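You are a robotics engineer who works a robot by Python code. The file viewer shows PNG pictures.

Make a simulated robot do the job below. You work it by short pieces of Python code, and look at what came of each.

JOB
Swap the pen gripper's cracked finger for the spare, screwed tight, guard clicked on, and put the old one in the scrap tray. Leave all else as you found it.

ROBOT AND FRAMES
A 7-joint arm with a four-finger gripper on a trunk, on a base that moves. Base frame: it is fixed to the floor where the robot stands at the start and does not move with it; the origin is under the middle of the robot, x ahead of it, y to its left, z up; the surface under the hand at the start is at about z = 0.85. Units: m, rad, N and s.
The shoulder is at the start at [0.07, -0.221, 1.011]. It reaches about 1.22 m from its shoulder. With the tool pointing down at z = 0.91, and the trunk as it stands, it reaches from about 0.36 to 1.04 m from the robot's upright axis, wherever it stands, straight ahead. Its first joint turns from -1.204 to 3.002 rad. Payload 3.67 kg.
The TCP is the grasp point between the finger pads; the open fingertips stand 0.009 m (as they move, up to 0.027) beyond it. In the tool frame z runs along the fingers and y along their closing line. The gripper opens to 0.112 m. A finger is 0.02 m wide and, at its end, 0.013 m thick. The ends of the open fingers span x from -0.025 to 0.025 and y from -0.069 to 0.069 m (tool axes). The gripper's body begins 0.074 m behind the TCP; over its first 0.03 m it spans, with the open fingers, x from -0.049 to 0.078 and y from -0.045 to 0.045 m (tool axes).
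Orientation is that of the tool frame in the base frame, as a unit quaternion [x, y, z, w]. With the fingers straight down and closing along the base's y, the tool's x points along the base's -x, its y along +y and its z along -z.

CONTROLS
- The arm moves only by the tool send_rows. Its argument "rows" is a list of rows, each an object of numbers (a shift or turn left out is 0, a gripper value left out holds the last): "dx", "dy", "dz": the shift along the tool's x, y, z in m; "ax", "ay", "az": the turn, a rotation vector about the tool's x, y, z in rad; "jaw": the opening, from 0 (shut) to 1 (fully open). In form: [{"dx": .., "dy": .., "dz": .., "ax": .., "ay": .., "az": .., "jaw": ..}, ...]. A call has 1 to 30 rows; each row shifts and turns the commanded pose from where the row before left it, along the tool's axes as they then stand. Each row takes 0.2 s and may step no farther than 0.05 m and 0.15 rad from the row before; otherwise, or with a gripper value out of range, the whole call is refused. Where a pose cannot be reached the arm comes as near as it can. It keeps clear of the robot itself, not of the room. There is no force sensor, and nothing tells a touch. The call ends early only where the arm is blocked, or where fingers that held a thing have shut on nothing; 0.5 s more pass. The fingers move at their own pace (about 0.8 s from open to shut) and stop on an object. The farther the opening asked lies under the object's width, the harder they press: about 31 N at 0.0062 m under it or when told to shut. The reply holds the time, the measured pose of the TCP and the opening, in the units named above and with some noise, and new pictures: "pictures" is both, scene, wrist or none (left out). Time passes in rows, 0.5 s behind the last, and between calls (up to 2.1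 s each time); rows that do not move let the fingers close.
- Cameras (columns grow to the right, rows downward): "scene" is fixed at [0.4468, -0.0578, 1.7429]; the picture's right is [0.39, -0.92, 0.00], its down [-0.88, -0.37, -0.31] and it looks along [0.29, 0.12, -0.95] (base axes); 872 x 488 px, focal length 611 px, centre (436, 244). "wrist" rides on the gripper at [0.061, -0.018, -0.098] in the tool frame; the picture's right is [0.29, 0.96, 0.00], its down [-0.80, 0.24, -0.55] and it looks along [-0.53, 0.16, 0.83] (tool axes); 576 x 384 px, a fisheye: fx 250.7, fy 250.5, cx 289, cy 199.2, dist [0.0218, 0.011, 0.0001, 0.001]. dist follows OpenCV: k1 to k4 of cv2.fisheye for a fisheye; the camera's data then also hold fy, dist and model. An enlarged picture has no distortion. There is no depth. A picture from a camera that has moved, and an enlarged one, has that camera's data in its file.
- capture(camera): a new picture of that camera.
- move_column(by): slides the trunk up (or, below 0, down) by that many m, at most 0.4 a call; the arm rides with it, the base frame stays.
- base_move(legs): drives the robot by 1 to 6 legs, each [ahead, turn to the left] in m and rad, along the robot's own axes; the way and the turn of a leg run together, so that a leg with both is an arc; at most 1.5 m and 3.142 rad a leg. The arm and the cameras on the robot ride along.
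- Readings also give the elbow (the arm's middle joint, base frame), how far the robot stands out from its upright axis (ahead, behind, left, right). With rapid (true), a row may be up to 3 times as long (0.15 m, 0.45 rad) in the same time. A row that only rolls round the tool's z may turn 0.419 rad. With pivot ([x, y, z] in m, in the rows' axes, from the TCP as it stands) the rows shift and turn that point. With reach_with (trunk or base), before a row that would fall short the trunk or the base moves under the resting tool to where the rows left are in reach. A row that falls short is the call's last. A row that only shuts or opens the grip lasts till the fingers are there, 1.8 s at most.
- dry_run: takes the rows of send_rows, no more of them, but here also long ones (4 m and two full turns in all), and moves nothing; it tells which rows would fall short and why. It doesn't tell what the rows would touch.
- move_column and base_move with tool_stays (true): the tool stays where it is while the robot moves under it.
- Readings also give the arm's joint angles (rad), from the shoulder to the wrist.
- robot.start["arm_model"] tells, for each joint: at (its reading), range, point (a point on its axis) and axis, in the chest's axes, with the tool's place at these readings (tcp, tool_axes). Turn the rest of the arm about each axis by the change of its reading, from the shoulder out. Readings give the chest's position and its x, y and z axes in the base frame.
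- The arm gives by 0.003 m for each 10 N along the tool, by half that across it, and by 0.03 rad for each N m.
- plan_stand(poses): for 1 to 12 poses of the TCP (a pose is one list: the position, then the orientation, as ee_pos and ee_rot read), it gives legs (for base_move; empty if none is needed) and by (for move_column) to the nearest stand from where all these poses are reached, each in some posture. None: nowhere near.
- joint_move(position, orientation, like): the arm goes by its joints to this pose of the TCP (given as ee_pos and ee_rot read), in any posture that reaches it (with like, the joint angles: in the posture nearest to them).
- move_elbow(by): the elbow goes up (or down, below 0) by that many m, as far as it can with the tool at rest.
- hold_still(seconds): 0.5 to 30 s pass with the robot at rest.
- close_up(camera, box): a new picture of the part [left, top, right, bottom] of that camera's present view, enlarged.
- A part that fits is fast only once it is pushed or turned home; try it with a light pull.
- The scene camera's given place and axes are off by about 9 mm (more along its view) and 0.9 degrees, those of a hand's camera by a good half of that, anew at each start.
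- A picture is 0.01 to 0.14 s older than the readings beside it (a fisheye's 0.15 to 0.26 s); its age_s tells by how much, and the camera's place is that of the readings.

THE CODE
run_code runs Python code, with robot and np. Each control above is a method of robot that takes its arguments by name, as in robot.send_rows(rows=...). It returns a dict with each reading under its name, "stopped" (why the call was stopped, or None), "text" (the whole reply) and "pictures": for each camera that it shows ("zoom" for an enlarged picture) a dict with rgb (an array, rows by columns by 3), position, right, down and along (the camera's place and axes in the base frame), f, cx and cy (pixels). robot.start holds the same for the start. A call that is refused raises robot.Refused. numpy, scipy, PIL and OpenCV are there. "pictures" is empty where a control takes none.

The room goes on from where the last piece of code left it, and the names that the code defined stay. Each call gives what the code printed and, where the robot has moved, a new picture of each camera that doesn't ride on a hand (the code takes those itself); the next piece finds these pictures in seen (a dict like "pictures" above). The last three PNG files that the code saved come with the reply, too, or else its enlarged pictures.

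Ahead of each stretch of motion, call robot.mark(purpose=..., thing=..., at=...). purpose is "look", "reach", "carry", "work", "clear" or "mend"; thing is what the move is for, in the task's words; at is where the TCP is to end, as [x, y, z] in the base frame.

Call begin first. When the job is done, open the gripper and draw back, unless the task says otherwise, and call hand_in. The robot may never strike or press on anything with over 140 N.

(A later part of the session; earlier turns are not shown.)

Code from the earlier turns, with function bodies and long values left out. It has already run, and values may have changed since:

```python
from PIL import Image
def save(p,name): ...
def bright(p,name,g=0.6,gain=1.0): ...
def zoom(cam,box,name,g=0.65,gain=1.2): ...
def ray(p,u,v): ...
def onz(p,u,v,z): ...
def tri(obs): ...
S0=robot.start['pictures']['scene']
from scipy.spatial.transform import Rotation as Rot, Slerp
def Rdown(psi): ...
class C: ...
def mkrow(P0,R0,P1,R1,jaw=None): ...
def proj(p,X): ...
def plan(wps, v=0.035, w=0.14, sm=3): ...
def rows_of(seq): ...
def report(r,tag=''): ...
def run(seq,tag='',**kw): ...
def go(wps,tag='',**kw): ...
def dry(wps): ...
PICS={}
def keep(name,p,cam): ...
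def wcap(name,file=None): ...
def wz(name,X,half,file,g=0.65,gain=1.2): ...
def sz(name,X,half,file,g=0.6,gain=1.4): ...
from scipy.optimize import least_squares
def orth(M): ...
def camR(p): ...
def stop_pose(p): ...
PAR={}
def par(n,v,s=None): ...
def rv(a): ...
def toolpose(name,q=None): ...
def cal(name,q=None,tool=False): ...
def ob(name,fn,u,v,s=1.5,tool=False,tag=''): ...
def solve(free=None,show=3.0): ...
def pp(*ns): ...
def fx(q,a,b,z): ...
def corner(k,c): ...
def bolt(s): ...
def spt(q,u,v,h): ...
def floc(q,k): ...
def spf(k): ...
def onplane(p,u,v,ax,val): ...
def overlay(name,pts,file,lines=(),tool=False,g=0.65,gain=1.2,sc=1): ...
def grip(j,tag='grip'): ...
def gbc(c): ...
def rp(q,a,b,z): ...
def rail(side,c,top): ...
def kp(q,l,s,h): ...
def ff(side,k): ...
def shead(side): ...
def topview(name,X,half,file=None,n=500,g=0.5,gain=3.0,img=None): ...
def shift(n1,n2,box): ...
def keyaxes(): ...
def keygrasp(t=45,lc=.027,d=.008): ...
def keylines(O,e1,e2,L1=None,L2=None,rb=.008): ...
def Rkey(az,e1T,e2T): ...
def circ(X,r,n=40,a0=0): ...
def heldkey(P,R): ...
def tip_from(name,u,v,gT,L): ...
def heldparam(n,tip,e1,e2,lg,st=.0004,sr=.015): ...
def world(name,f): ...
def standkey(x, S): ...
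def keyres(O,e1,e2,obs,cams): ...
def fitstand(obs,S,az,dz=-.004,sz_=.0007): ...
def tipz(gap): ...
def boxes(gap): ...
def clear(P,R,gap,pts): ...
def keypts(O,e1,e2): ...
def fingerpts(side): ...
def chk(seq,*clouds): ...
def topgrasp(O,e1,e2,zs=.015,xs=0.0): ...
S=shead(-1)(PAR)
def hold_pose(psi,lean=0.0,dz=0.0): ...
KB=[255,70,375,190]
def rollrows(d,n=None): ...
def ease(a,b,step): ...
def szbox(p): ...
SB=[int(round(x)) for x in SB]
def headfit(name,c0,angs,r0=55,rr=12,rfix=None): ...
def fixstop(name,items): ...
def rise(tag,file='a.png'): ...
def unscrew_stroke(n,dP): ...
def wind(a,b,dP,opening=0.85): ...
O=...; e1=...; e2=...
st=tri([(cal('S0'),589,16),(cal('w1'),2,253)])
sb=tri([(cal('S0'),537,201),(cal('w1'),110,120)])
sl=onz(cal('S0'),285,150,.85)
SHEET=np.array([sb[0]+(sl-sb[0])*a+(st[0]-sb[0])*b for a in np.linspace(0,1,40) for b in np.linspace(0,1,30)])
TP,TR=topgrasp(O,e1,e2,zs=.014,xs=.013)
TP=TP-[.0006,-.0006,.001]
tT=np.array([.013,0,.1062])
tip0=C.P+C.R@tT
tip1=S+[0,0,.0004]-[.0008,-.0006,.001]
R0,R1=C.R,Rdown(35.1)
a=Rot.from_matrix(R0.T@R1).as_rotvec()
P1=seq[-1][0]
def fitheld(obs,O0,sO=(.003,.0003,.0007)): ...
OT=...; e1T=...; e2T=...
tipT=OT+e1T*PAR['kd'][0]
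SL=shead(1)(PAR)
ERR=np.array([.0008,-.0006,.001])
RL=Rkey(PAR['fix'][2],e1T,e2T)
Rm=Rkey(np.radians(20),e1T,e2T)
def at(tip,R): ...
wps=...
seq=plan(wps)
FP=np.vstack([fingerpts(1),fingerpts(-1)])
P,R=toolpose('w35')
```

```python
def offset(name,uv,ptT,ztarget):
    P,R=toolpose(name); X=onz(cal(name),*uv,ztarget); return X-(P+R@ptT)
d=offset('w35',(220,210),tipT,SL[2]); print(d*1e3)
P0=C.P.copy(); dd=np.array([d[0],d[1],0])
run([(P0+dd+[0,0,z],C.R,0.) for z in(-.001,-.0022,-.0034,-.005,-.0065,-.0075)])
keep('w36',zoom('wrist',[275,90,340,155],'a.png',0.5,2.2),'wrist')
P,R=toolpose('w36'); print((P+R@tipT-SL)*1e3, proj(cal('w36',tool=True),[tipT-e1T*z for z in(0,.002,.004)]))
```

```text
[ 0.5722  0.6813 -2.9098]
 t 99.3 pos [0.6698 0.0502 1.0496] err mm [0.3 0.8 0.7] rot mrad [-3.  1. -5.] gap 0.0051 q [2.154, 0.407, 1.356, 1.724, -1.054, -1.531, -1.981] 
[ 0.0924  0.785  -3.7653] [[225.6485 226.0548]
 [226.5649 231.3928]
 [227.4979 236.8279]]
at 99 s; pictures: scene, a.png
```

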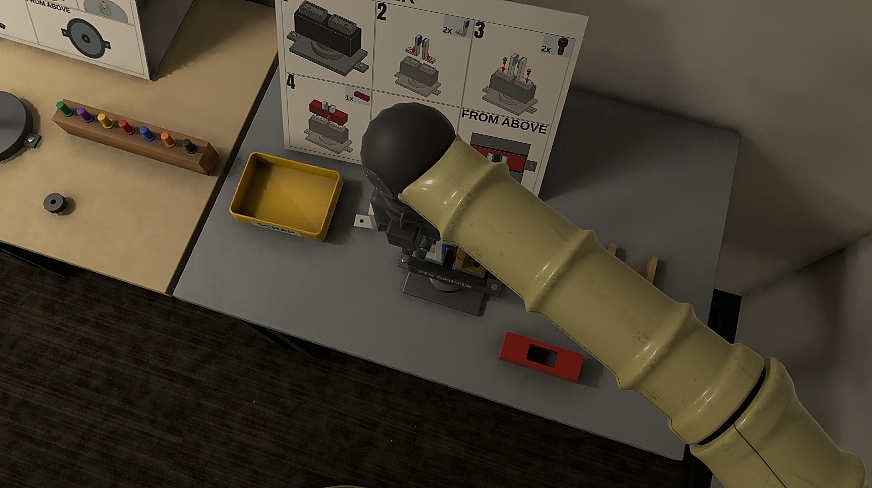

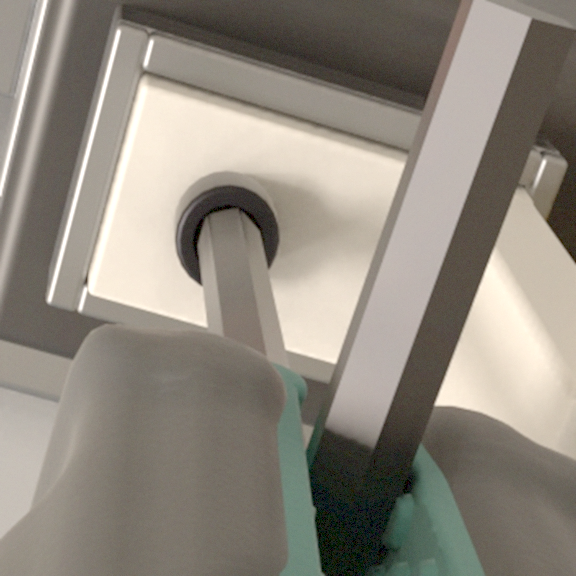

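```python
PARK_P,PARK_R=C.P.copy(),C.R.copy()
robot.mark(purpose='clear',thing='hex key',at=(C.P+[0,0,.03]).tolist())
grip(0.3)
keep('w37',zoom('wrist',KB,'a.png',0.55,1.6),'wrist'); wcap('w37f','b.png')
for n,a,b in(('BL',(195,62),(445,412)),('BR',(538,140),(187,383)),('FR',(455,395),(222,215))): print(n,tri([(cal('zt'),*a),(cal('wb'),*b)]))
print(onz(cal('wb'),517,252,.885))
```

```text
grip t 99.8 pos [0.67   0.0499 1.0493] err mm [0.5 0.5 0.4] rot mrad [-3.  1. -5.] gap 0.0342 q [2.154, 0.408, 1.354, 1.724, -1.054, -1.531, -1.981] 
BL (array([0.7437, 0.3728, 0.8851]), [np.float64(7.668798287904479e-05), np.float64(7.66879828790372e-05)])
BR (array([0.7687, 0.23  , 0.8802]), [np.float64(0.0007429813615157395), np.float64(0.0007429813615157871)])
FR (array([0.6549, 0.2093, 0.8936]), [np.float64(0.0003760541502178544), np.float64(0.0003760541502177517)])
[0.6381 0.3587 0.885 ]
at 100 s; pictures: scene, a.png, b.png
```

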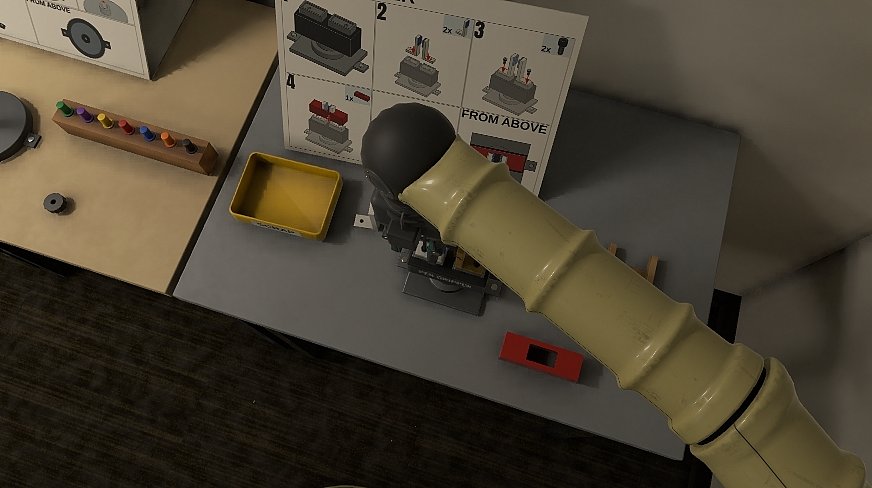

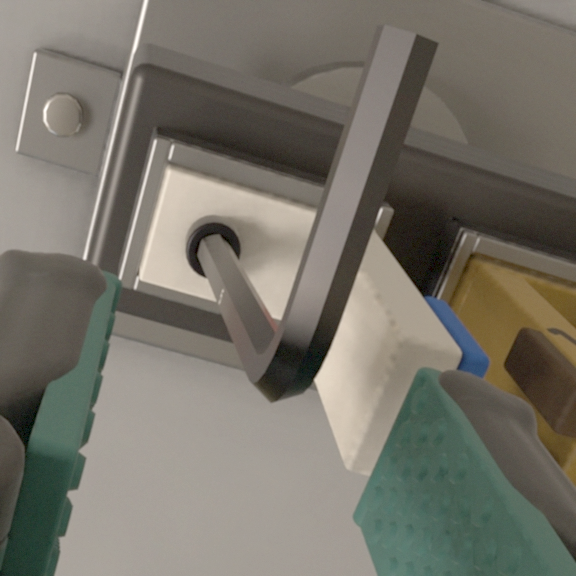

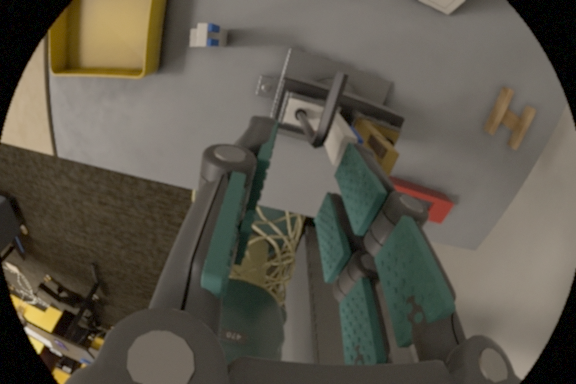

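```python
keep('w37s',zoom('wrist',[175,5,245,70],'c.png',0.65,1.2),'wrist')
fixstop('w37',[(bolt(1),(61,115),1),(shead(1),(214,249.5),1.5),(ff(1,'oB'),(167,166),2),(ff(1,'oF'),(139,280),2)])
KO,Ke1,Ke2=fitstand([('w37','end',409,37),('w37','short',330,270),('w37','long',250,325)],SL,PAR['fix'][2],dz=-.0038)
KEYP=keypts(KO,Ke1,Ke2)
PSI=270+np.degrees(PAR['fix'][2]); RF=Rdown(PSI)
FG=fx(PAR,0,-.0293,1.009)-ERR
wps=[(C.P+[0,0,.03],None,None,0.012),(FG+[0,0,.065],RF,0.36),(FG+[0,0,.03],None,None,0.018)]
seq=plan(wps); chk(seq,KEYP,FP)
robot.mark(purpose='reach',thing='cracked finger',at=FG.tolist())
run(seq)
keep('w38',zoom('wrist',KB,'a.png',0.55,1.6),'wrist'); wz('w38s',S,26,'b.png',0.5,2.5)
```

```text
rms 0.7041946868833644
true-cmd [ 0.568  -0.7416  1.436 ]
lean deg [ 5.0337 -0.0831] az 5.52184339707519 tip [-3.7242 -0.0081  0.0084] res [ 0.   0.1  0.1 -0.2  0.3 -0.   0.1 -0.   0. ]
[14. 14. 16. 21. 19. 15. 14. 14. 13. 13. 12. 13. 18. 25. 33. 38. 41. 41. 41.]
[20. 26. 36. 43. 46. 45. 45. 44. 44. 43. 43. 42. 42. 41. 41. 36. 25. 15. 11.]
 t 104.1 pos [ 0.6906 -0.0183  1.0403] err mm [ 1.2 -0.9  2.3] rot mrad [-2.  4. -3.] gap 0.0399 q [2.34, 0.443, 1.059, 1.744, -0.906, -1.374, -0.616]
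at 104 s; pictures: scene, c.png, a.png, b.png
```

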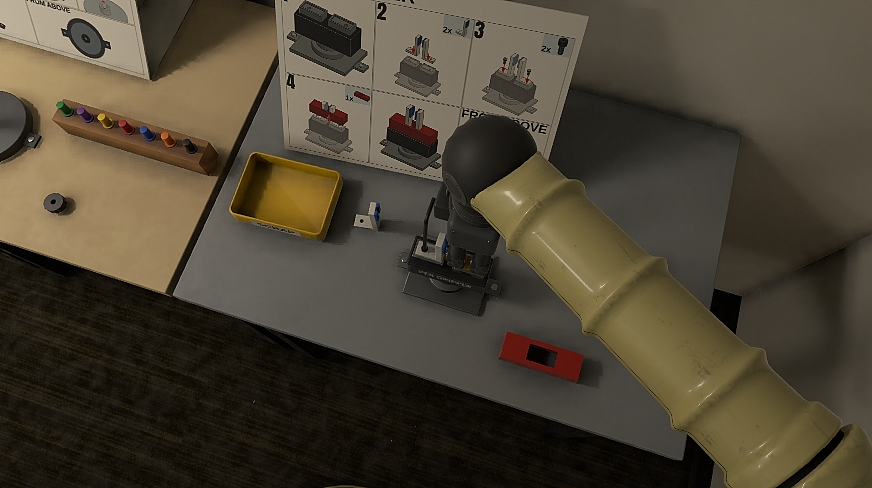

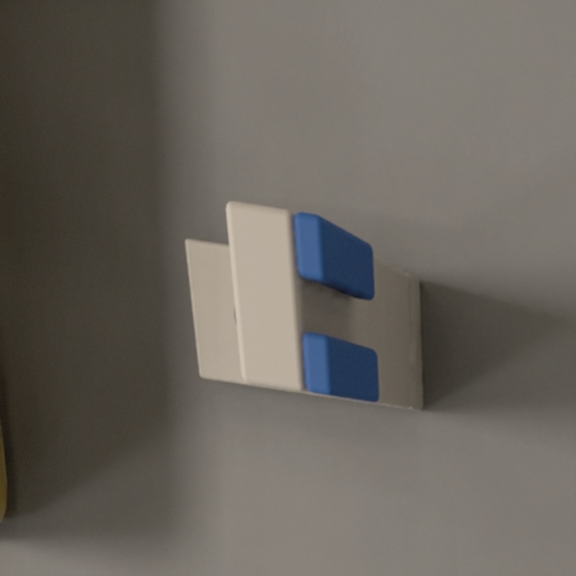

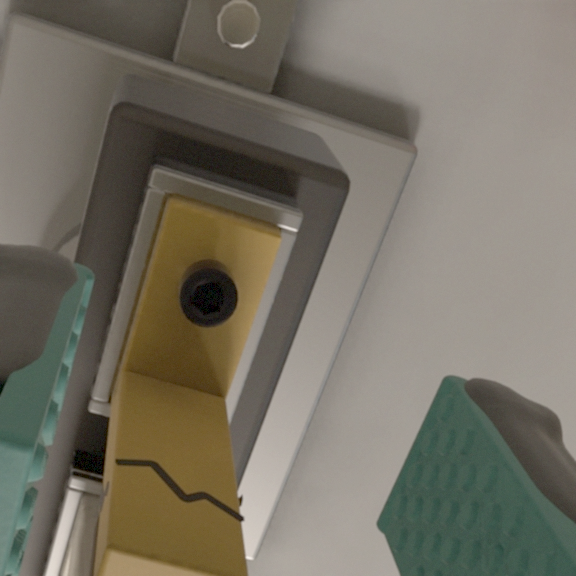

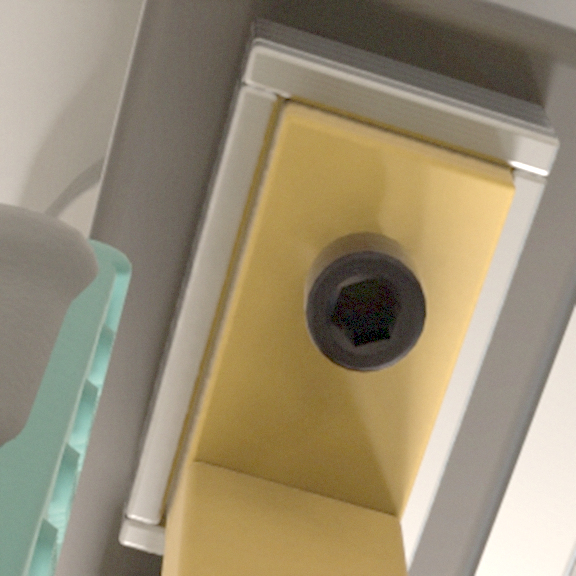

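```python
for k,uv in dict(oB=(186,238),oF=(199,377),toB=(226,201),toF=(243,384),tiB=(291,209),tiF=(303,391),iFb=(423,410),iBb=(420,280)).items(): ob('w37s',spf(k),*uv,s=2,tag='sp'+k)
fixstop('w38',[(bolt(-1),(238,23),1),(corner('plate','BR'),(12,16),2),(corner('plate','FR'),(416,151),2),(corner('plate','FL'),(254,560),2)])
P,R=toolpose('w38'); dP=P-C.P
print(proj(cal('w38s'),[ff(-1,'oB')(PAR),ff(-1,'oF')(PAR),S+[0,0,.004]]))
FG=fx(PAR,0,-.0293,1.009)-dP
robot.mark(purpose='reach',thing='cracked finger',at=FG.tolist())
go([(FG,RF,0.28,0.012)],sm=2)
keep('w39',zoom('wrist',KB,'a.png',0.55,1.6),'wrist')
grip(0.0)
keep('w40',zoom('wrist',KB,'b.png',0.55,1.6),'wrist'); FB=[272,95,336,165]; keep('w40s',zoom('wrist',FB,'x.png',0.55,1.6),'wrist')
print(shift('w39','w40',(100,60,400,260)))
robot.mark(purpose='carry',thing='cracked finger',at=[0.70,0.31,0.928])
run([(FG+[0,0,z],RF,0.) for z in(.001,.003,.006,.009)])
keep('w41',zoom('wrist',KB,'c.png',0.55,1.6),'wrist')
for f in 'abc': Image.open(f+'.png').save(f+'.png')
```

```text
rms 0.6349506857891417
true-cmd [ 1.082  -1.2459  1.6112]
[[282.8973 118.5637]
 [511.488  187.9753]
 [363.4287 314.2121]]
 t 105.1 pos [ 0.6903 -0.0175  1.0081] err mm [ 1.2 -0.8  0.7] rot mrad [-2.  4. -3.] gap 0.0328 q [2.313, 0.443, 1.045, 1.773, -0.937, -1.333, -0.597] 
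grip t 105.9 pos [ 0.6907 -0.0175  1.0079] err mm [ 1.6 -0.8  0.5] rot mrad [-2.  4. -3.] gap 0.0201 q [2.313, 0.443, 1.045, 1.773, -0.937, -1.332, -0.597] 
(0.993, array([6.0309, 1.015 ]))
 t 107.2 pos [ 0.6893 -0.0174  1.019 ] err mm [ 0.2 -0.7  2.6] rot mrad [ 1.  4. -3.] gap 0.0201 q [2.323, 0.443, 1.049, 1.768, -0.927, -1.344, -0.602]
at 107 s; pictures: scene, a.png, b.png, c.png
```

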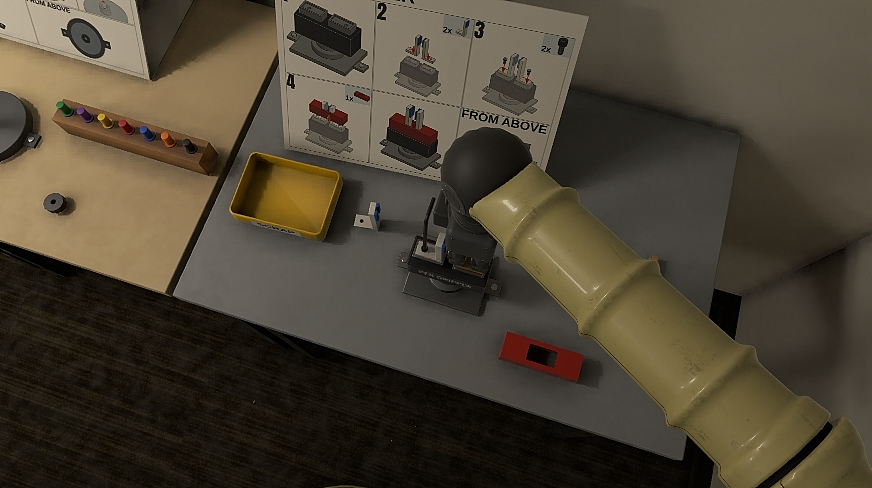

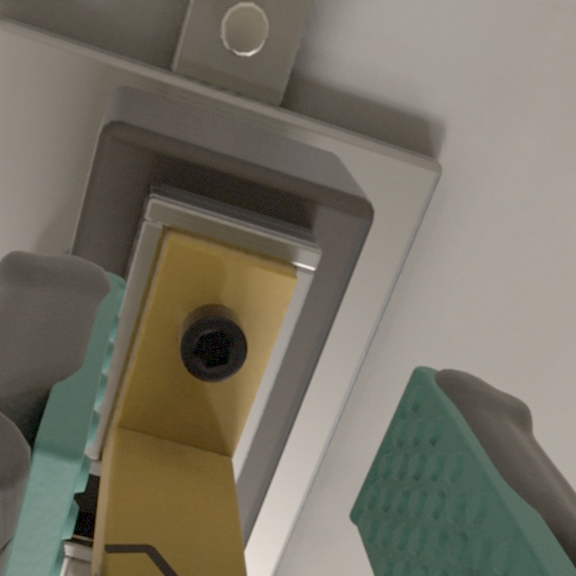

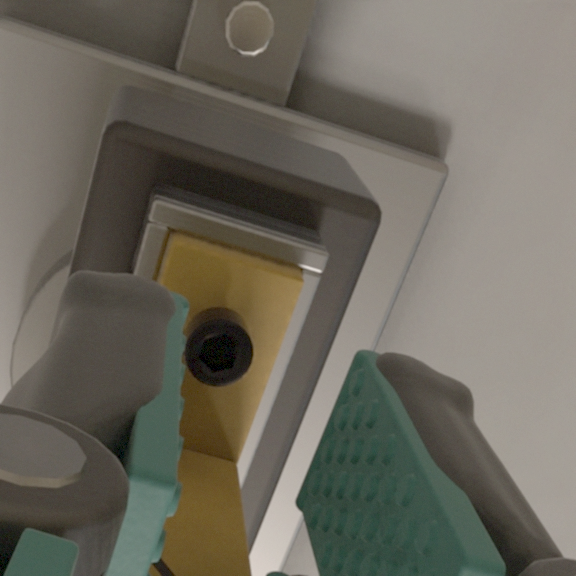

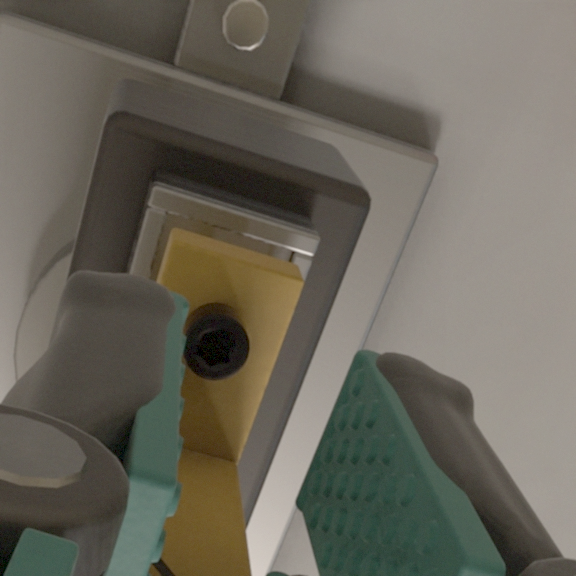

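```python
TRAYP=np.array([0.698,0.311,0.928])
wps=[(FG+[0,0,.022],None,None,0.01),(fx(PAR,-.06,-.025,1.035),None,None,0.02),(fx(PAR,-.062,.08,1.035),None,None),(TRAYP+[-.005,-.03,.095],None,None),(TRAYP+[0,0,.045],None,None,0.025)]
seq=plan(wps); chk(seq,KEYP,fingerpts(1),SHEET); print(dry(wps+[(TRAYP,None)]))
robot.mark(purpose='carry',thing='cracked finger',at=TRAYP.tolist())
run(seq)
wcap('w42','a.png'); keep('s20',zoom('scene',SB,'b.png',.6,1.5),'scene'); sz('s21',fx(PAR,0,0,0.945),30,'c.png')
```

```text
[ 38.  38.  38.  38.  45.  48.  48.  47.  48.  46.  55.  72.  81.  98. 118. 141. 157. 168. 175. 180. 183.]
[  9.   9.   9.   8.  17.  28.  35.  36.  37.  48.  67.  90. 117. 132. 151. 171. 186. 195. 199. 202. 204.]
[191. 194. 202. 214. 231. 242. 246. 245. 244. 239. 230. 217. 203. 190. 177. 164. 151. 137. 125. 116. 112.]
every row is in reach
 t 111.9 pos [0.7008 0.3103 0.9744] err mm [ 2.8 -0.7  1.4] rot mrad [-2.  4. -3.] gap 0.0201 q [2.168, -0.138, 1.141, 1.279, -0.833, -1.335, -0.478]
at 112 s; pictures: scene, a.png, b.png, c.png
```

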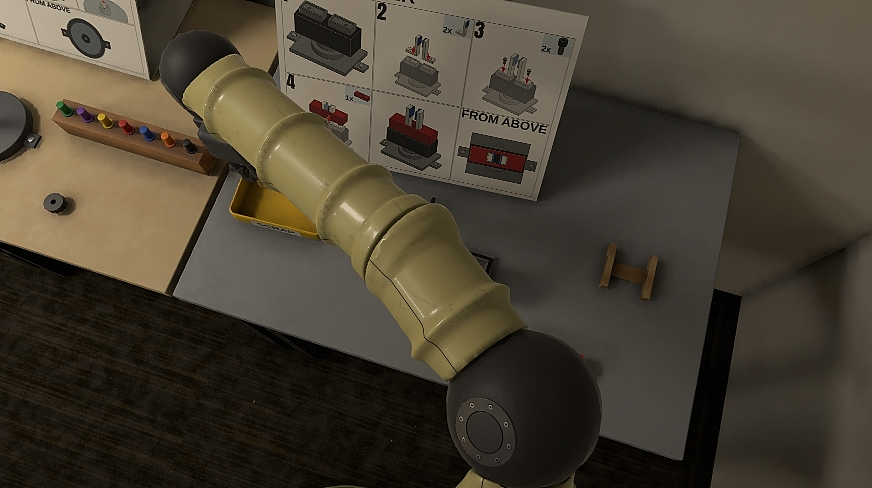

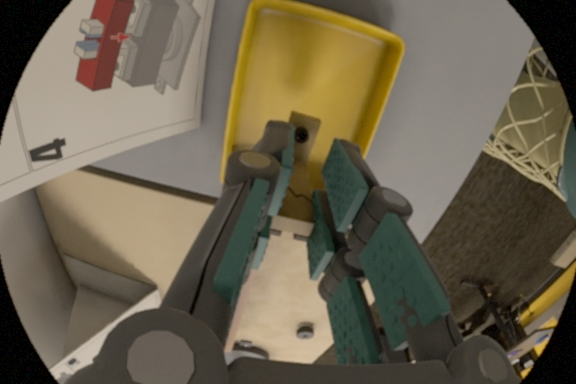

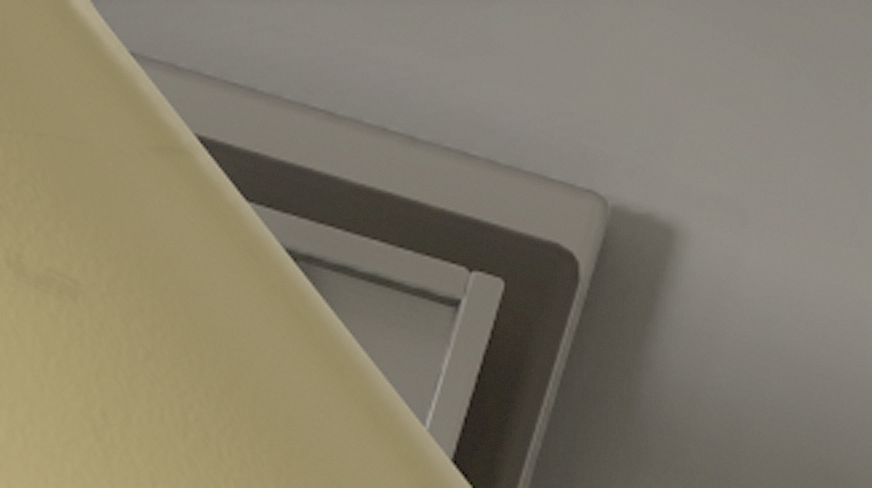

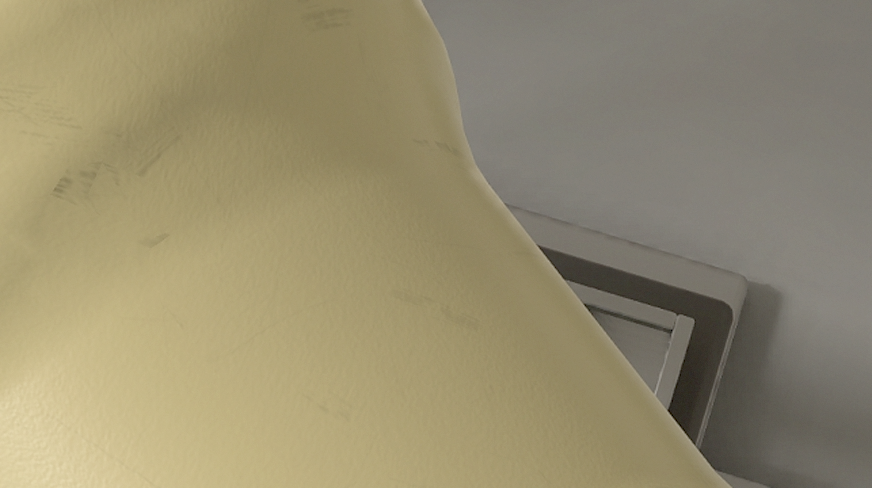

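```python
keep('w42s',zoom('wrist',FB,'a.png',0.55,1.6),'wrist')
go([(TRAYP+[0,0,.008],None,None,0.014),(TRAYP+[0,0,-.001],None,None,0.003)],sm=2)
keep('w43s',zoom('wrist',FB,'b.png',0.55,1.6),'wrist'); bright(PICS['w40s'],'c.png',0.55,1.6)
print(stop_pose(PICS['w43s'])[0])
```

```text
t 113.5 pos [0.7017 0.3089 0.9284] err mm [ 3.7 -2.1  1.4] rot mrad [-2.  4. -3.] gap 0.0201 q [2.129, -0.141, 1.112, 1.311, -0.86, -1.276, -0.459] 
[0.7013 0.3093 0.9289]
at 114 s; pictures: scene, a.png, b.png, c.png
```

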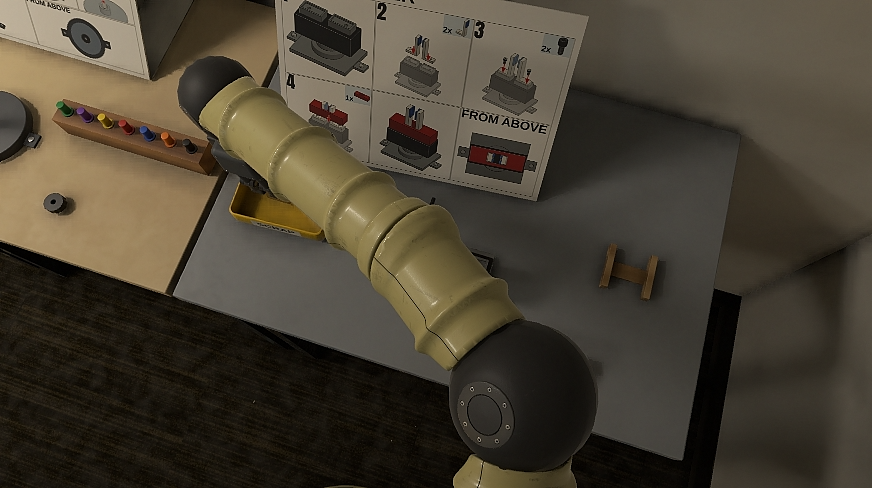

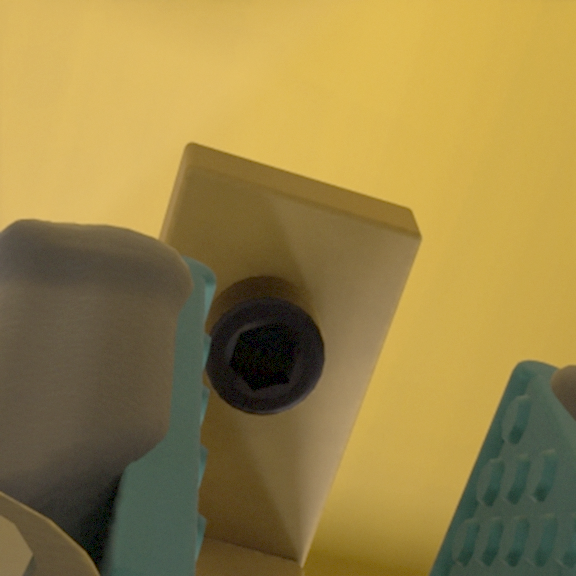

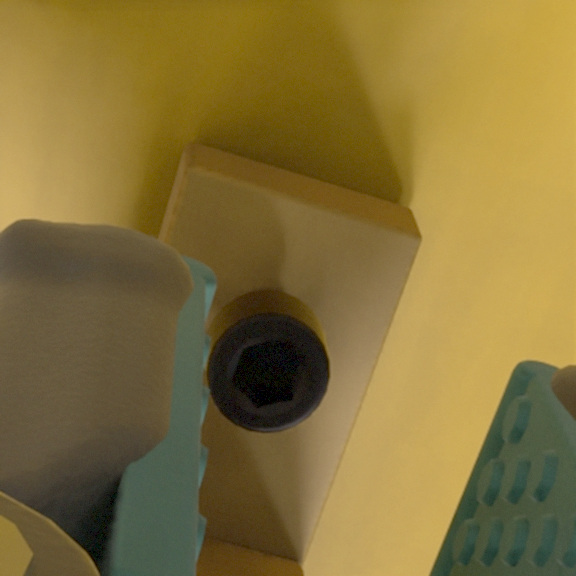

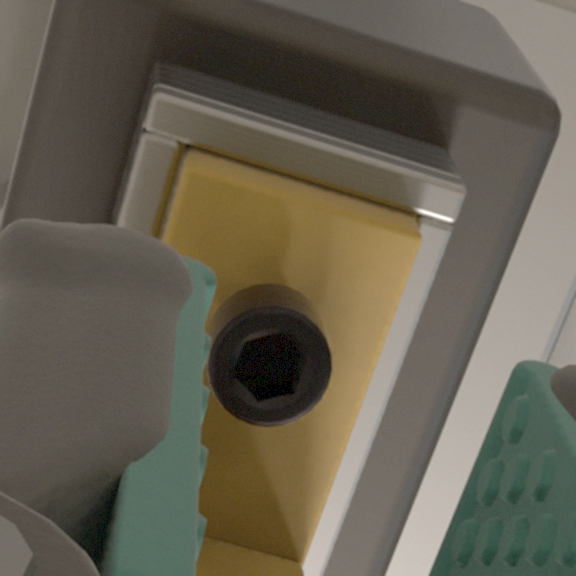

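```python
solve(); pp('sp','tab','fd','seat','fix'); S=shead(-1)(PAR); SL=shead(1)(PAR)
P0=C.P+[0,0,-.001]; TRAY_P=P0.copy()
robot.mark(purpose='clear',thing='cracked finger',at=(P0+[0,0,.04]).tolist())
run([(P0,RF,0.),(P0,RF,0.),(P0,RF,0.34)]+[(P0+[0,0,z],RF,0.34) for z in(.005,.016,.03,.042)])
keep('w44',zoom('wrist',KB,'c.png',0.55,1.6),'wrist'); keep('w44s',zoom('wrist',FB,'x.png',0.55,1.6),'wrist')
RS=Rdown(np.degrees(PAR['sp'][2])); SG_=spt(PAR,-.0087,0,.0745); E2=np.array([.002,-.001,.0015])
wps=[(SG_-E2+[0,0,.05],RS,0.36),(SG_-E2+[0,0,.03],None,None,0.012)]
seq=plan(wps); chk(seq,KEYP,SHEET); print(dry(wps+[(SG_,None)]))
robot.mark(purpose='reach',thing='spare finger',at=SG_.tolist())
run(seq)
keep('w45',zoom('wrist',[250,85,370,205],'a.png',0.65,1.2),'wrist'); wcap('w45f','b.png'); Image.open('c.png').save('c.png')
print({k:proj(cal('w45'),spf(k)(PAR))[0].round(1) for k in('oF','oB','oFb','oBb','hole','toF','toB','tiF','tiB')})
```

```text
rms 0.7003243234608163
  big s1 guardFL [205. 150.] [-1.3307  5.2247]
  big s2 f1oF [105. 271.] [-0.0621 -6.3914]
sp [0.7116 0.1707 1.8191] +- [0.0003 0.0003 0.0032]
tab [0.8504] +- [0.0005]
fd [0.0107 0.0278 0.0099 0.0076 0.0715 0.0193 0.0098] +- [0.0001 0.0001 0.0001 0.0003 0.0003 0.0001 0.0001]
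seat [0.038  0.9349] +- [0.0001 0.0005]
fix [0.6873 0.0112 0.0991] +- [0.0001 0.0002 0.0014]
 t 115.6 pos [0.7023 0.3092 0.9694] err mm [ 4.3 -1.8  1.4] rot mrad [-2.  4. -3.] gap 0.0383 q [2.169, -0.138, 1.129, 1.283, -0.826, -1.323, -0.482] 
[180. 173. 161. 151. 144. 138. 134. 131. 131. 133. 137. 138. 134. 125. 112. 100.  89.  80.  73.  68.  63.  60.  58.  57.  57.  57.]
[ 95.  94.  93.  92.  92.  93.  94.  96.  98. 101. 105. 108. 106. 103. 101. 100.  99.  99.  99. 100. 102. 104. 104. 101.  97.  95.]
every row is in reach
 t 121.2 pos [0.7144 0.1613 0.9542] err mm [ 2.7 -1.9  0.8] rot mrad [-2.  1. -7.] gap 0.038 q [2.559, -0.239, 0.52, 1.545, -0.12, -0.984, 1.957] 
{'oF': array([193.9, 111.6]), 'oB': array([311.1, 147. ]), 'oFb': array([193.8, 101.3]), 'oBb': array([307. , 135.6]), 'hole': array([233.1, 194.4]), 'toF': array([127.7, 468.7]), 'toB': array([277.3, 506. ]), 'tiF': array([111.5, 523.7]), 'tiB': array([256.8, 558.7])}
at 121 s; pictures: scene, a.png, b.png, c.png
```

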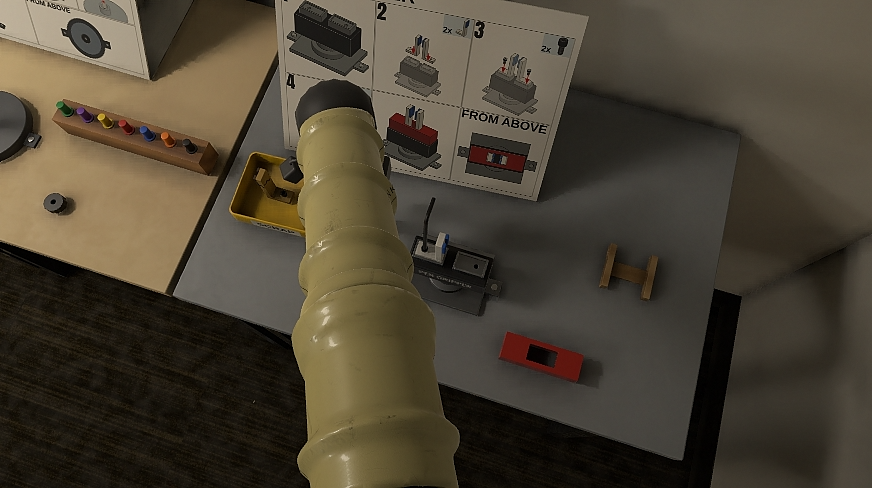

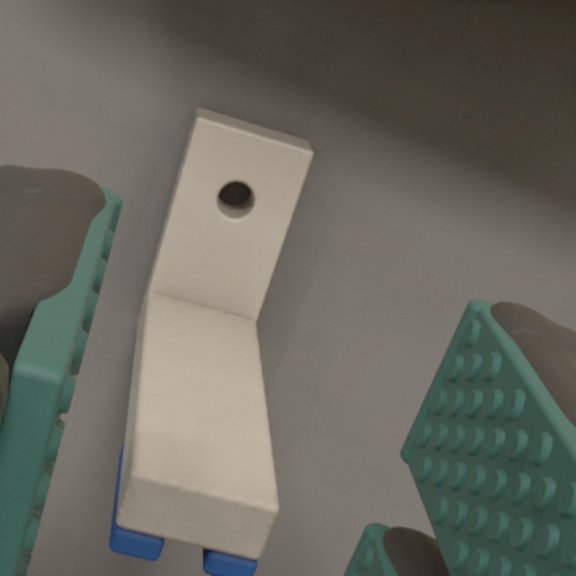

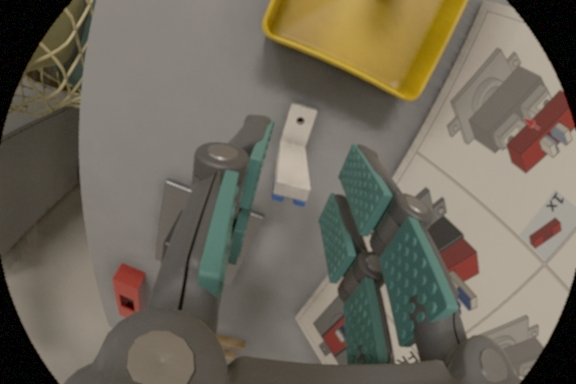

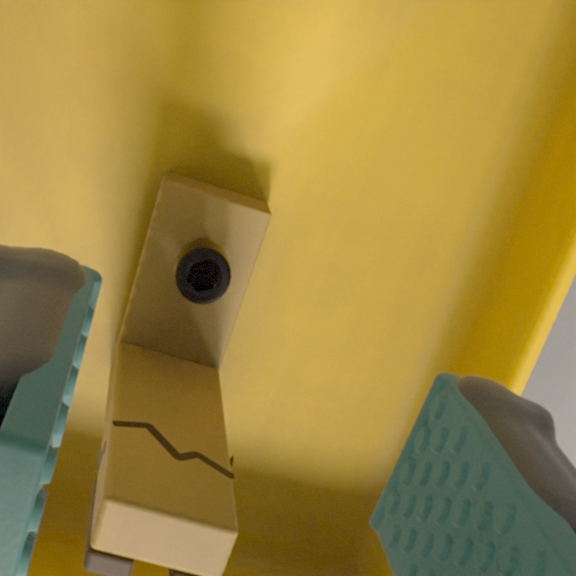

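```python
sz('s22',fx(PAR,0,-0.03,0.94),16,'c.png',.6,1.6); sz('s22t',[0.70,0.31,0.88],24,'x.png')
fixstop('w45',[(spf(k),uv,2) for k,uv in dict(oF=(196,116),oB=(314,152),oFb=(198,106),oBb=(309,141),hole=(236,199.5),toF=(130,477),toB=(280,510),tiF=(116,526),tiB=(260,560)).items()])
P,R=toolpose('w45'); dP=P-C.P; dR=R@C.R.T
robot.mark(purpose='reach',thing='spare finger',at=SG_.tolist())
go([(SG_-dP,dR.T@RS,0.28,0.012)],sm=2)
grip(0.0)
keep('w46s',zoom('wrist',FB,'a.png',0.65,1.2),'wrist'); bright(PICS['s22t'],'b.png',.6,1.4); Image.open('c.png').save('c.png')
```

```text
rms 0.6953652919053867
true-cmd [ 2.0055 -1.8088  0.5748]
 t 122.5 pos [0.7152 0.1641 0.9254] err mm [3.5 0.1 1.1] rot mrad [ 2. -1. -5.] gap 0.0303 q [2.524, -0.234, 0.531, 1.566, -0.162, -0.934, 1.979] 
grip t 123.1 pos [0.7152 0.1638 0.9255] err mm [ 3.5 -0.2  1.2] rot mrad [ 3.  3. -8.] gap 0.0199 q [2.522, -0.234, 0.531, 1.562, -0.161, -0.941, 1.977]
at 123 s; pictures: scene, a.png, b.png, c.png
```

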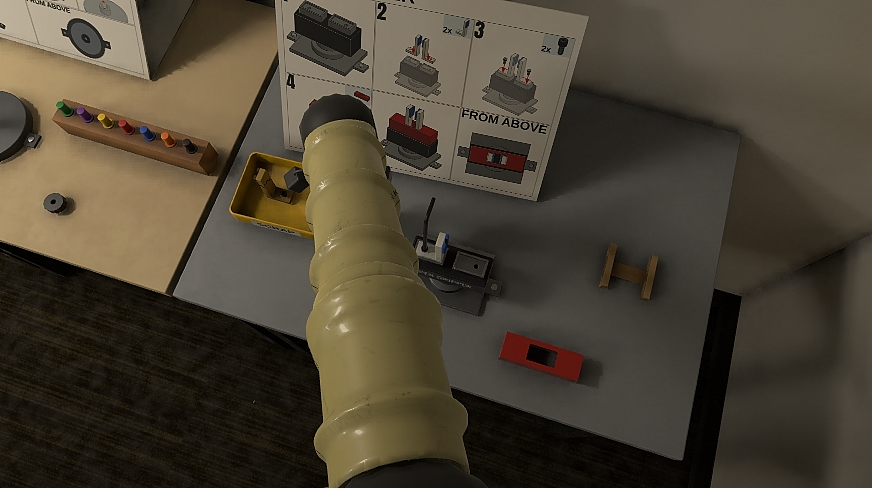

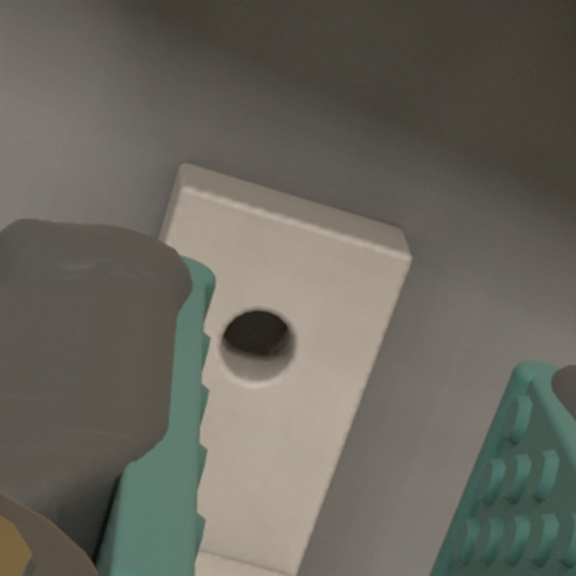

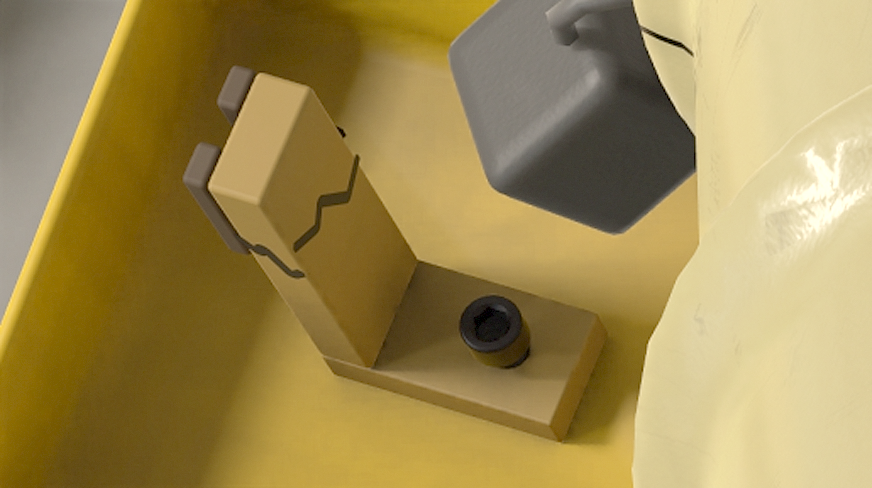

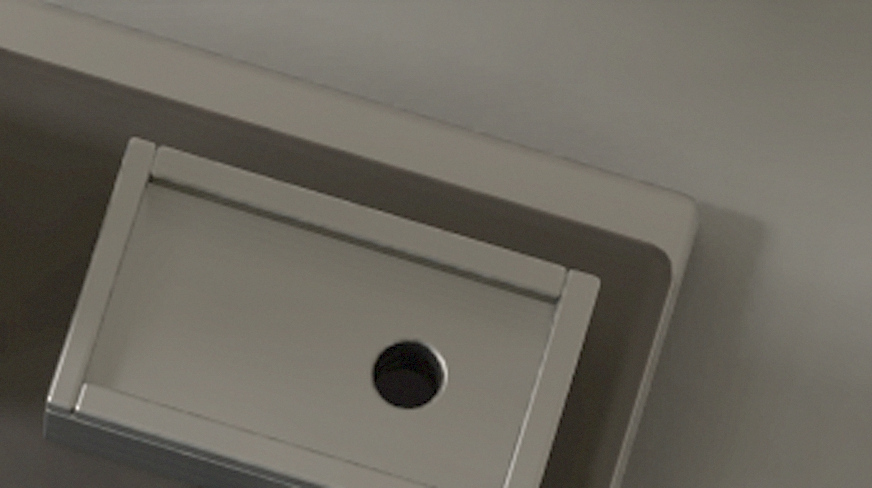

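```python
def fitfoot(name,d,z0=.0745):
    c=cal(name,tool=True)
    def pt(x,k):
        u,v,h=floc(PAR,k); return x[:3]+rv([0,0,x[3]])@np.array([u,-v,-h])
    s=least_squares(lambda x:np.concatenate([(proj(c,pt(x,k))[0]-uv)/2 for k,uv in d.items()]+[[(x[2]-z0)/.0005]]),[.008,0,z0,0],x_scale=[.001]*3+[.01]); print(s.x,s.fun.round(1)); return s.x
hold_old=fitfoot('w42s',dict(oF=(184,163),oB=(422,237),oFb=(187,141),oBb=(412,209)),.0735)
hold_new=fitfoot('w46s',dict(oF=(178,184),oB=(412,259),oFb=(181,161),oBb=(404,230),hole=(259,348)),.0748)
holeT=hold_new[:3]; RN=RF@rv([0,0,-hold_new[3]])
SEAT=fx(PAR,0,-PAR['seat'][0],PAR['seat'][1]); E3=np.array([.0011,-.001,.0012])
NP=SEAT-RN@holeT-E3; print(NP,FG)
wps=[(C.P+[0,0,.03],None,None,0.015),(fx(PAR,-.06,.115,1.03),Rdown(170),None),(fx(PAR,-.078,.03,1.036),Rdown(222),None),(fx(PAR,-.05,-.034,1.034),Rdown(258),None),(NP+[0,0,.02],RN,None,0.02),(NP+[0,0,.006],None,None,0.007)]
seq=plan(wps); BODY=np.array([fx(PAR,a,b,z) for a in(-.022,0,.022) for b in np.linspace(-.06,.06,25) for z in(.89,.925)]+[fx(PAR,a,b,.945) for a in(-.014,.014) for b in np.linspace(.006,.052,10)])
chk(seq,KEYP,fingerpts(1),BODY)
foot=np.array([holeT+[u,v,0] for u in(-.032,.011) for v in(-.01,.01)])
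print([round(min(np.linalg.norm(np.vstack([BODY,fingerpts(1),KEYP])-(P+R@f),axis=1).min() for f in foot)*1e3) for P,R,j in seq])
robot.mark(purpose='carry',thing='spare finger',at=NP.tolist())
run(seq)
keep('w47s',zoom('wrist',FB,'a.png',0.65,1.3),'wrist'); keep('w47',zoom('wrist',KB,'b.png',0.55,1.6),'wrist'); sz('s23',fx(PAR,0,-0.03,0.94),20,'c.png',.6,1.6)
```

```text
[ 0.0099 -0.0002  0.0733  0.0024] [ 1.3  0.7 -0.5 -0.5 -0.4 -0.4 -0.4  0.2 -0.3]
[ 0.0078 -0.0001  0.0745  0.0058] [ 1.6  1.2  0.1 -0.8 -0.   0.3 -0.6  0.2 -1.2 -1.  -0.6]
[ 0.689  -0.0178  1.0082] [ 0.6891 -0.0167  1.0074]
[57. 57. 55. 50. 45. 43. 44. 48. 54. 61. 64. 64. 62. 56. 52. 49. 49. 50. 51. 50. 49. 51. 55. 55. 50. 44. 40. 39. 39. 39.]
[75. 76. 75. 74. 72. 72. 74. 76. 74. 75. 78. 77. 72. 64. 56. 50. 45. 42. 38. 34. 29. 25. 24. 22. 18. 13. 11. 10. 10. 10.]
[62. 63. 61. 59. 57. 57. 57. 56. 58. 63. 69. 72. 73. 70. 69. 69. 70. 72. 72. 71. 69. 67. 67. 66. 64. 61. 57. 51. 47. 45.]
[74, 70, 65, 60, 56, 55, 50, 47, 45, 44, 47, 48, 47, 41, 37, 35, 36, 39, 39, 38, 34, 30, 28, 25, 19, 14, 12, 11, 11, 12]
 t 129.4 pos [ 0.6897 -0.0203  1.0149] err mm [ 0.7 -2.5  0.7] rot mrad [ -2.   4. -10.] gap 0.0199 q [2.306, 0.454, 1.066, 1.77, -0.944, -1.354, -0.592]
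at 129 s; pictures: scene, a.png, b.png, c.png
```

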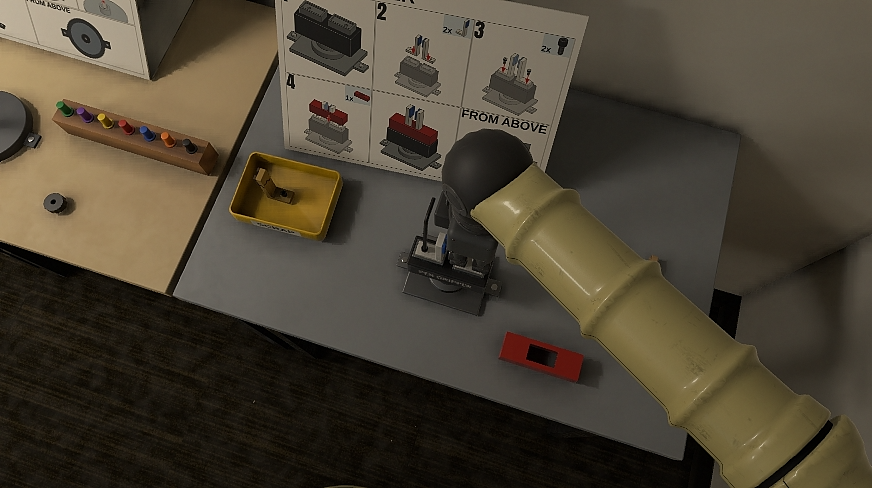

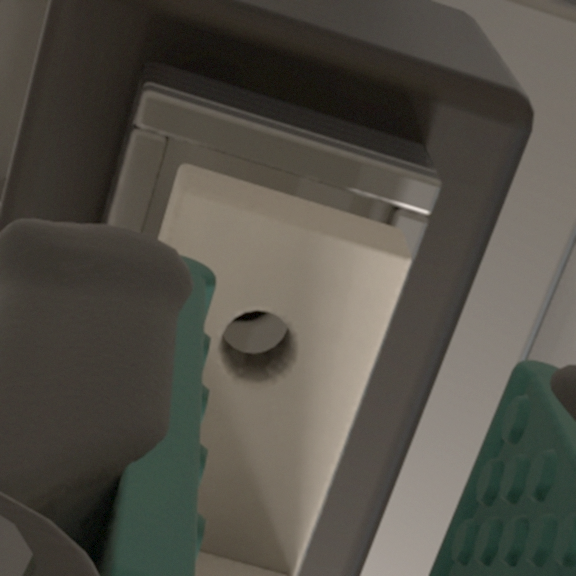

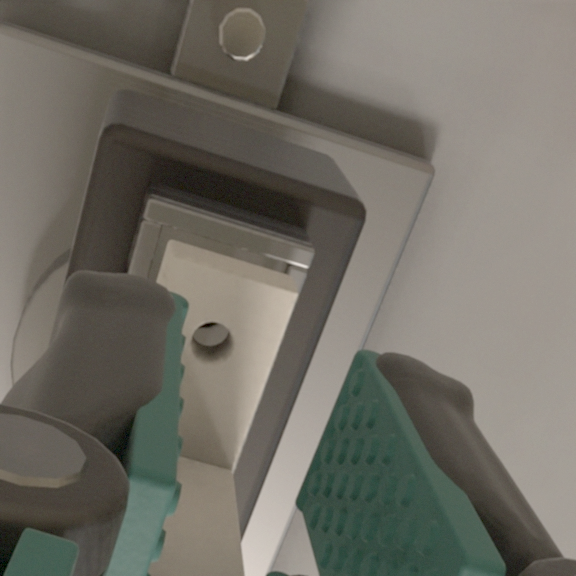

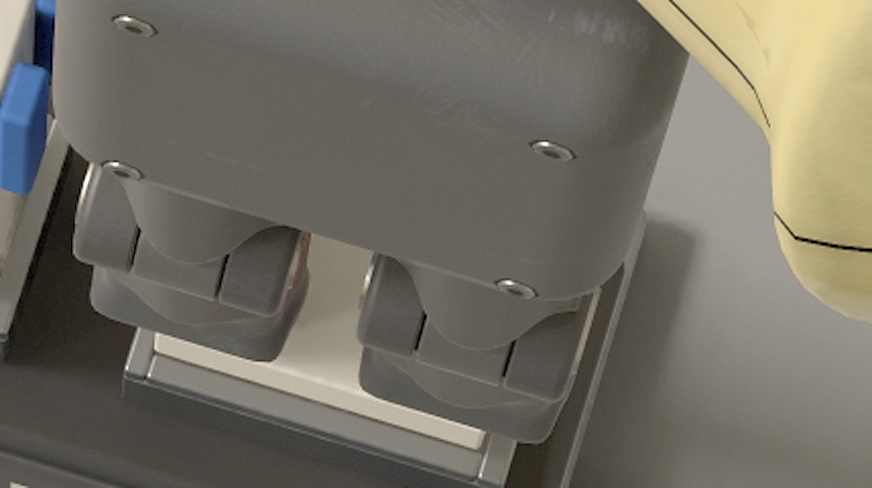

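```python
par('rim',[.0135,.0065,.052,.938])
def rim(sa,o): return lambda q: fx(q,sa*q['rim'][0],-q['rim'][2 if o else 1],q['rim'][3])
for n,l in {'s22':[(1,0,130,136),(1,1,601,278),(-1,0,46,407)],'w38s':[(1,1,255,37),(-1,1,559,140),(1,0,119,543)],'w47s':[(1,1,143,83),(-1,1,442,179)],'s23':[(-1,0,123,374)],'w19s':[(1,1,155,114),(-1,1,440,211)]}.items():
    for sa,o,u,v in l: ob(n,rim(sa,o),u,v,s=1.5,tag='rim')
ob('s22',lambda q:fx(q,0,-q['seat'][0],q['seat'][1]),409,374,s=1.5,tag='thole')
ob('w47',bolt(-1),242,34,s=1); ob('w47',corner('plate','FR'),434,170,s=2)
par('hn',hold_new,[.001,.0003,.0005,.01])
def hnp(k):
    def f(q):
        u,v,h=floc(q,k); x=q['hn']; return x[:3]+rv([0,0,x[3]])@np.array([u,-v,-h])
    return f
for k,uv in dict(oB=(412,259),oFb=(181,161),oBb=(404,230),hole=(259,348)).items(): ob('w47s',hnp(k),*uv,s=1.5,tool=True,tag=k)
for k,uv in dict(iB=(156,335),oB=(484,434),oBb=(480,452),iBb=(153,353)).items(): ob('s23',world('w47s',hnp(k)),*uv,s=2,tag=k)
solve(); pp('rim','hn','seat','fix','fd')
P,R=toolpose('w47s'); SEAT=fx(PAR,0,-PAR['seat'][0],PAR['seat'][1]); d=SEAT-(P+R@PAR['hn'][:3]); xa=R@rv([0,0,PAR['hn'][3]])[:,0]
dyaw=(PAR['fix'][2]-np.pi/2)-np.arctan2(xa[1],xa[0]); print(d*1e3,np.degrees(dyaw),(P-C.P)*1e3)
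print('rim centre vs foot centre',(PAR['rim'][1]+PAR['rim'][2])/2,PAR['seat'][0]+(PAR['fd'][0]-PAR['fd'][1])/2)
```

```text
rms 0.7574903012650648
  big s1 guardFL [205. 150.] [-1.274   5.1102]
  big w47s rim [143.  83.] [-2.4367  4.0374]
rim [0.0134 0.007  0.0527 0.9376] +- [0.0001 0.0001 0.0001 0.0004]
hn [ 0.0077  0.0001  0.0745 -0.    ] +- [0.0002 0.0001 0.0004 0.0044]
seat [0.038 0.935] +- [0.0001 0.0004]
fix [0.6874 0.011  0.0971] +- [0.0001 0.0002 0.0012]
fd [0.0108 0.0278 0.0099 0.0077 0.0717 0.0194 0.0099] +- [0.0001 0.0001 0.     0.0002 0.0003 0.0001 0.    ]
[ 1.2782 -0.1883 -5.4248] 0.03358543120776001 [ 0.3113 -0.9483  0.7677]
rim centre vs foot centre 0.029849828892276564 0.029480759136790016
at 129 s; pictures: none, as the robot has not moved
```

```python
P0=C.P.copy(); dd=np.array([.00125,-.0003,0])
robot.mark(purpose='carry',thing='spare finger',at=(P0+dd+[0,0,-.0065]).tolist())
run([(P0+dd*k+[0,0,z],C.R,0.) for k,z in((.8,-.0004),(1,-.0012),(1,-.0024),(1,-.0038),(1,-.0052),(1,-.0065))])
keep('w48s',zoom('wrist',FB,'a.png',0.65,1.3),'wrist'); keep('w48',zoom('wrist',KB,'b.png',0.55,1.6),'wrist'); sz('s24',fx(PAR,0,-0.03,0.94),20,'c.png',.6,1.6)
fixstop('w48',[]) if False else None
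print(stop_pose(PICS['w48'])[0])
```

```text
t 130.7 pos [ 0.6907 -0.0196  1.0134] err mm [ 0.4 -1.5  5.7] rot mrad [ 1. -1. -9.] gap 0.0199 q [2.304, 0.454, 1.063, 1.77, -0.948, -1.346, -0.593] 
[ 0.6907 -0.0191  1.0131]
at 131 s; pictures: scene, a.png, b.png, c.png
```

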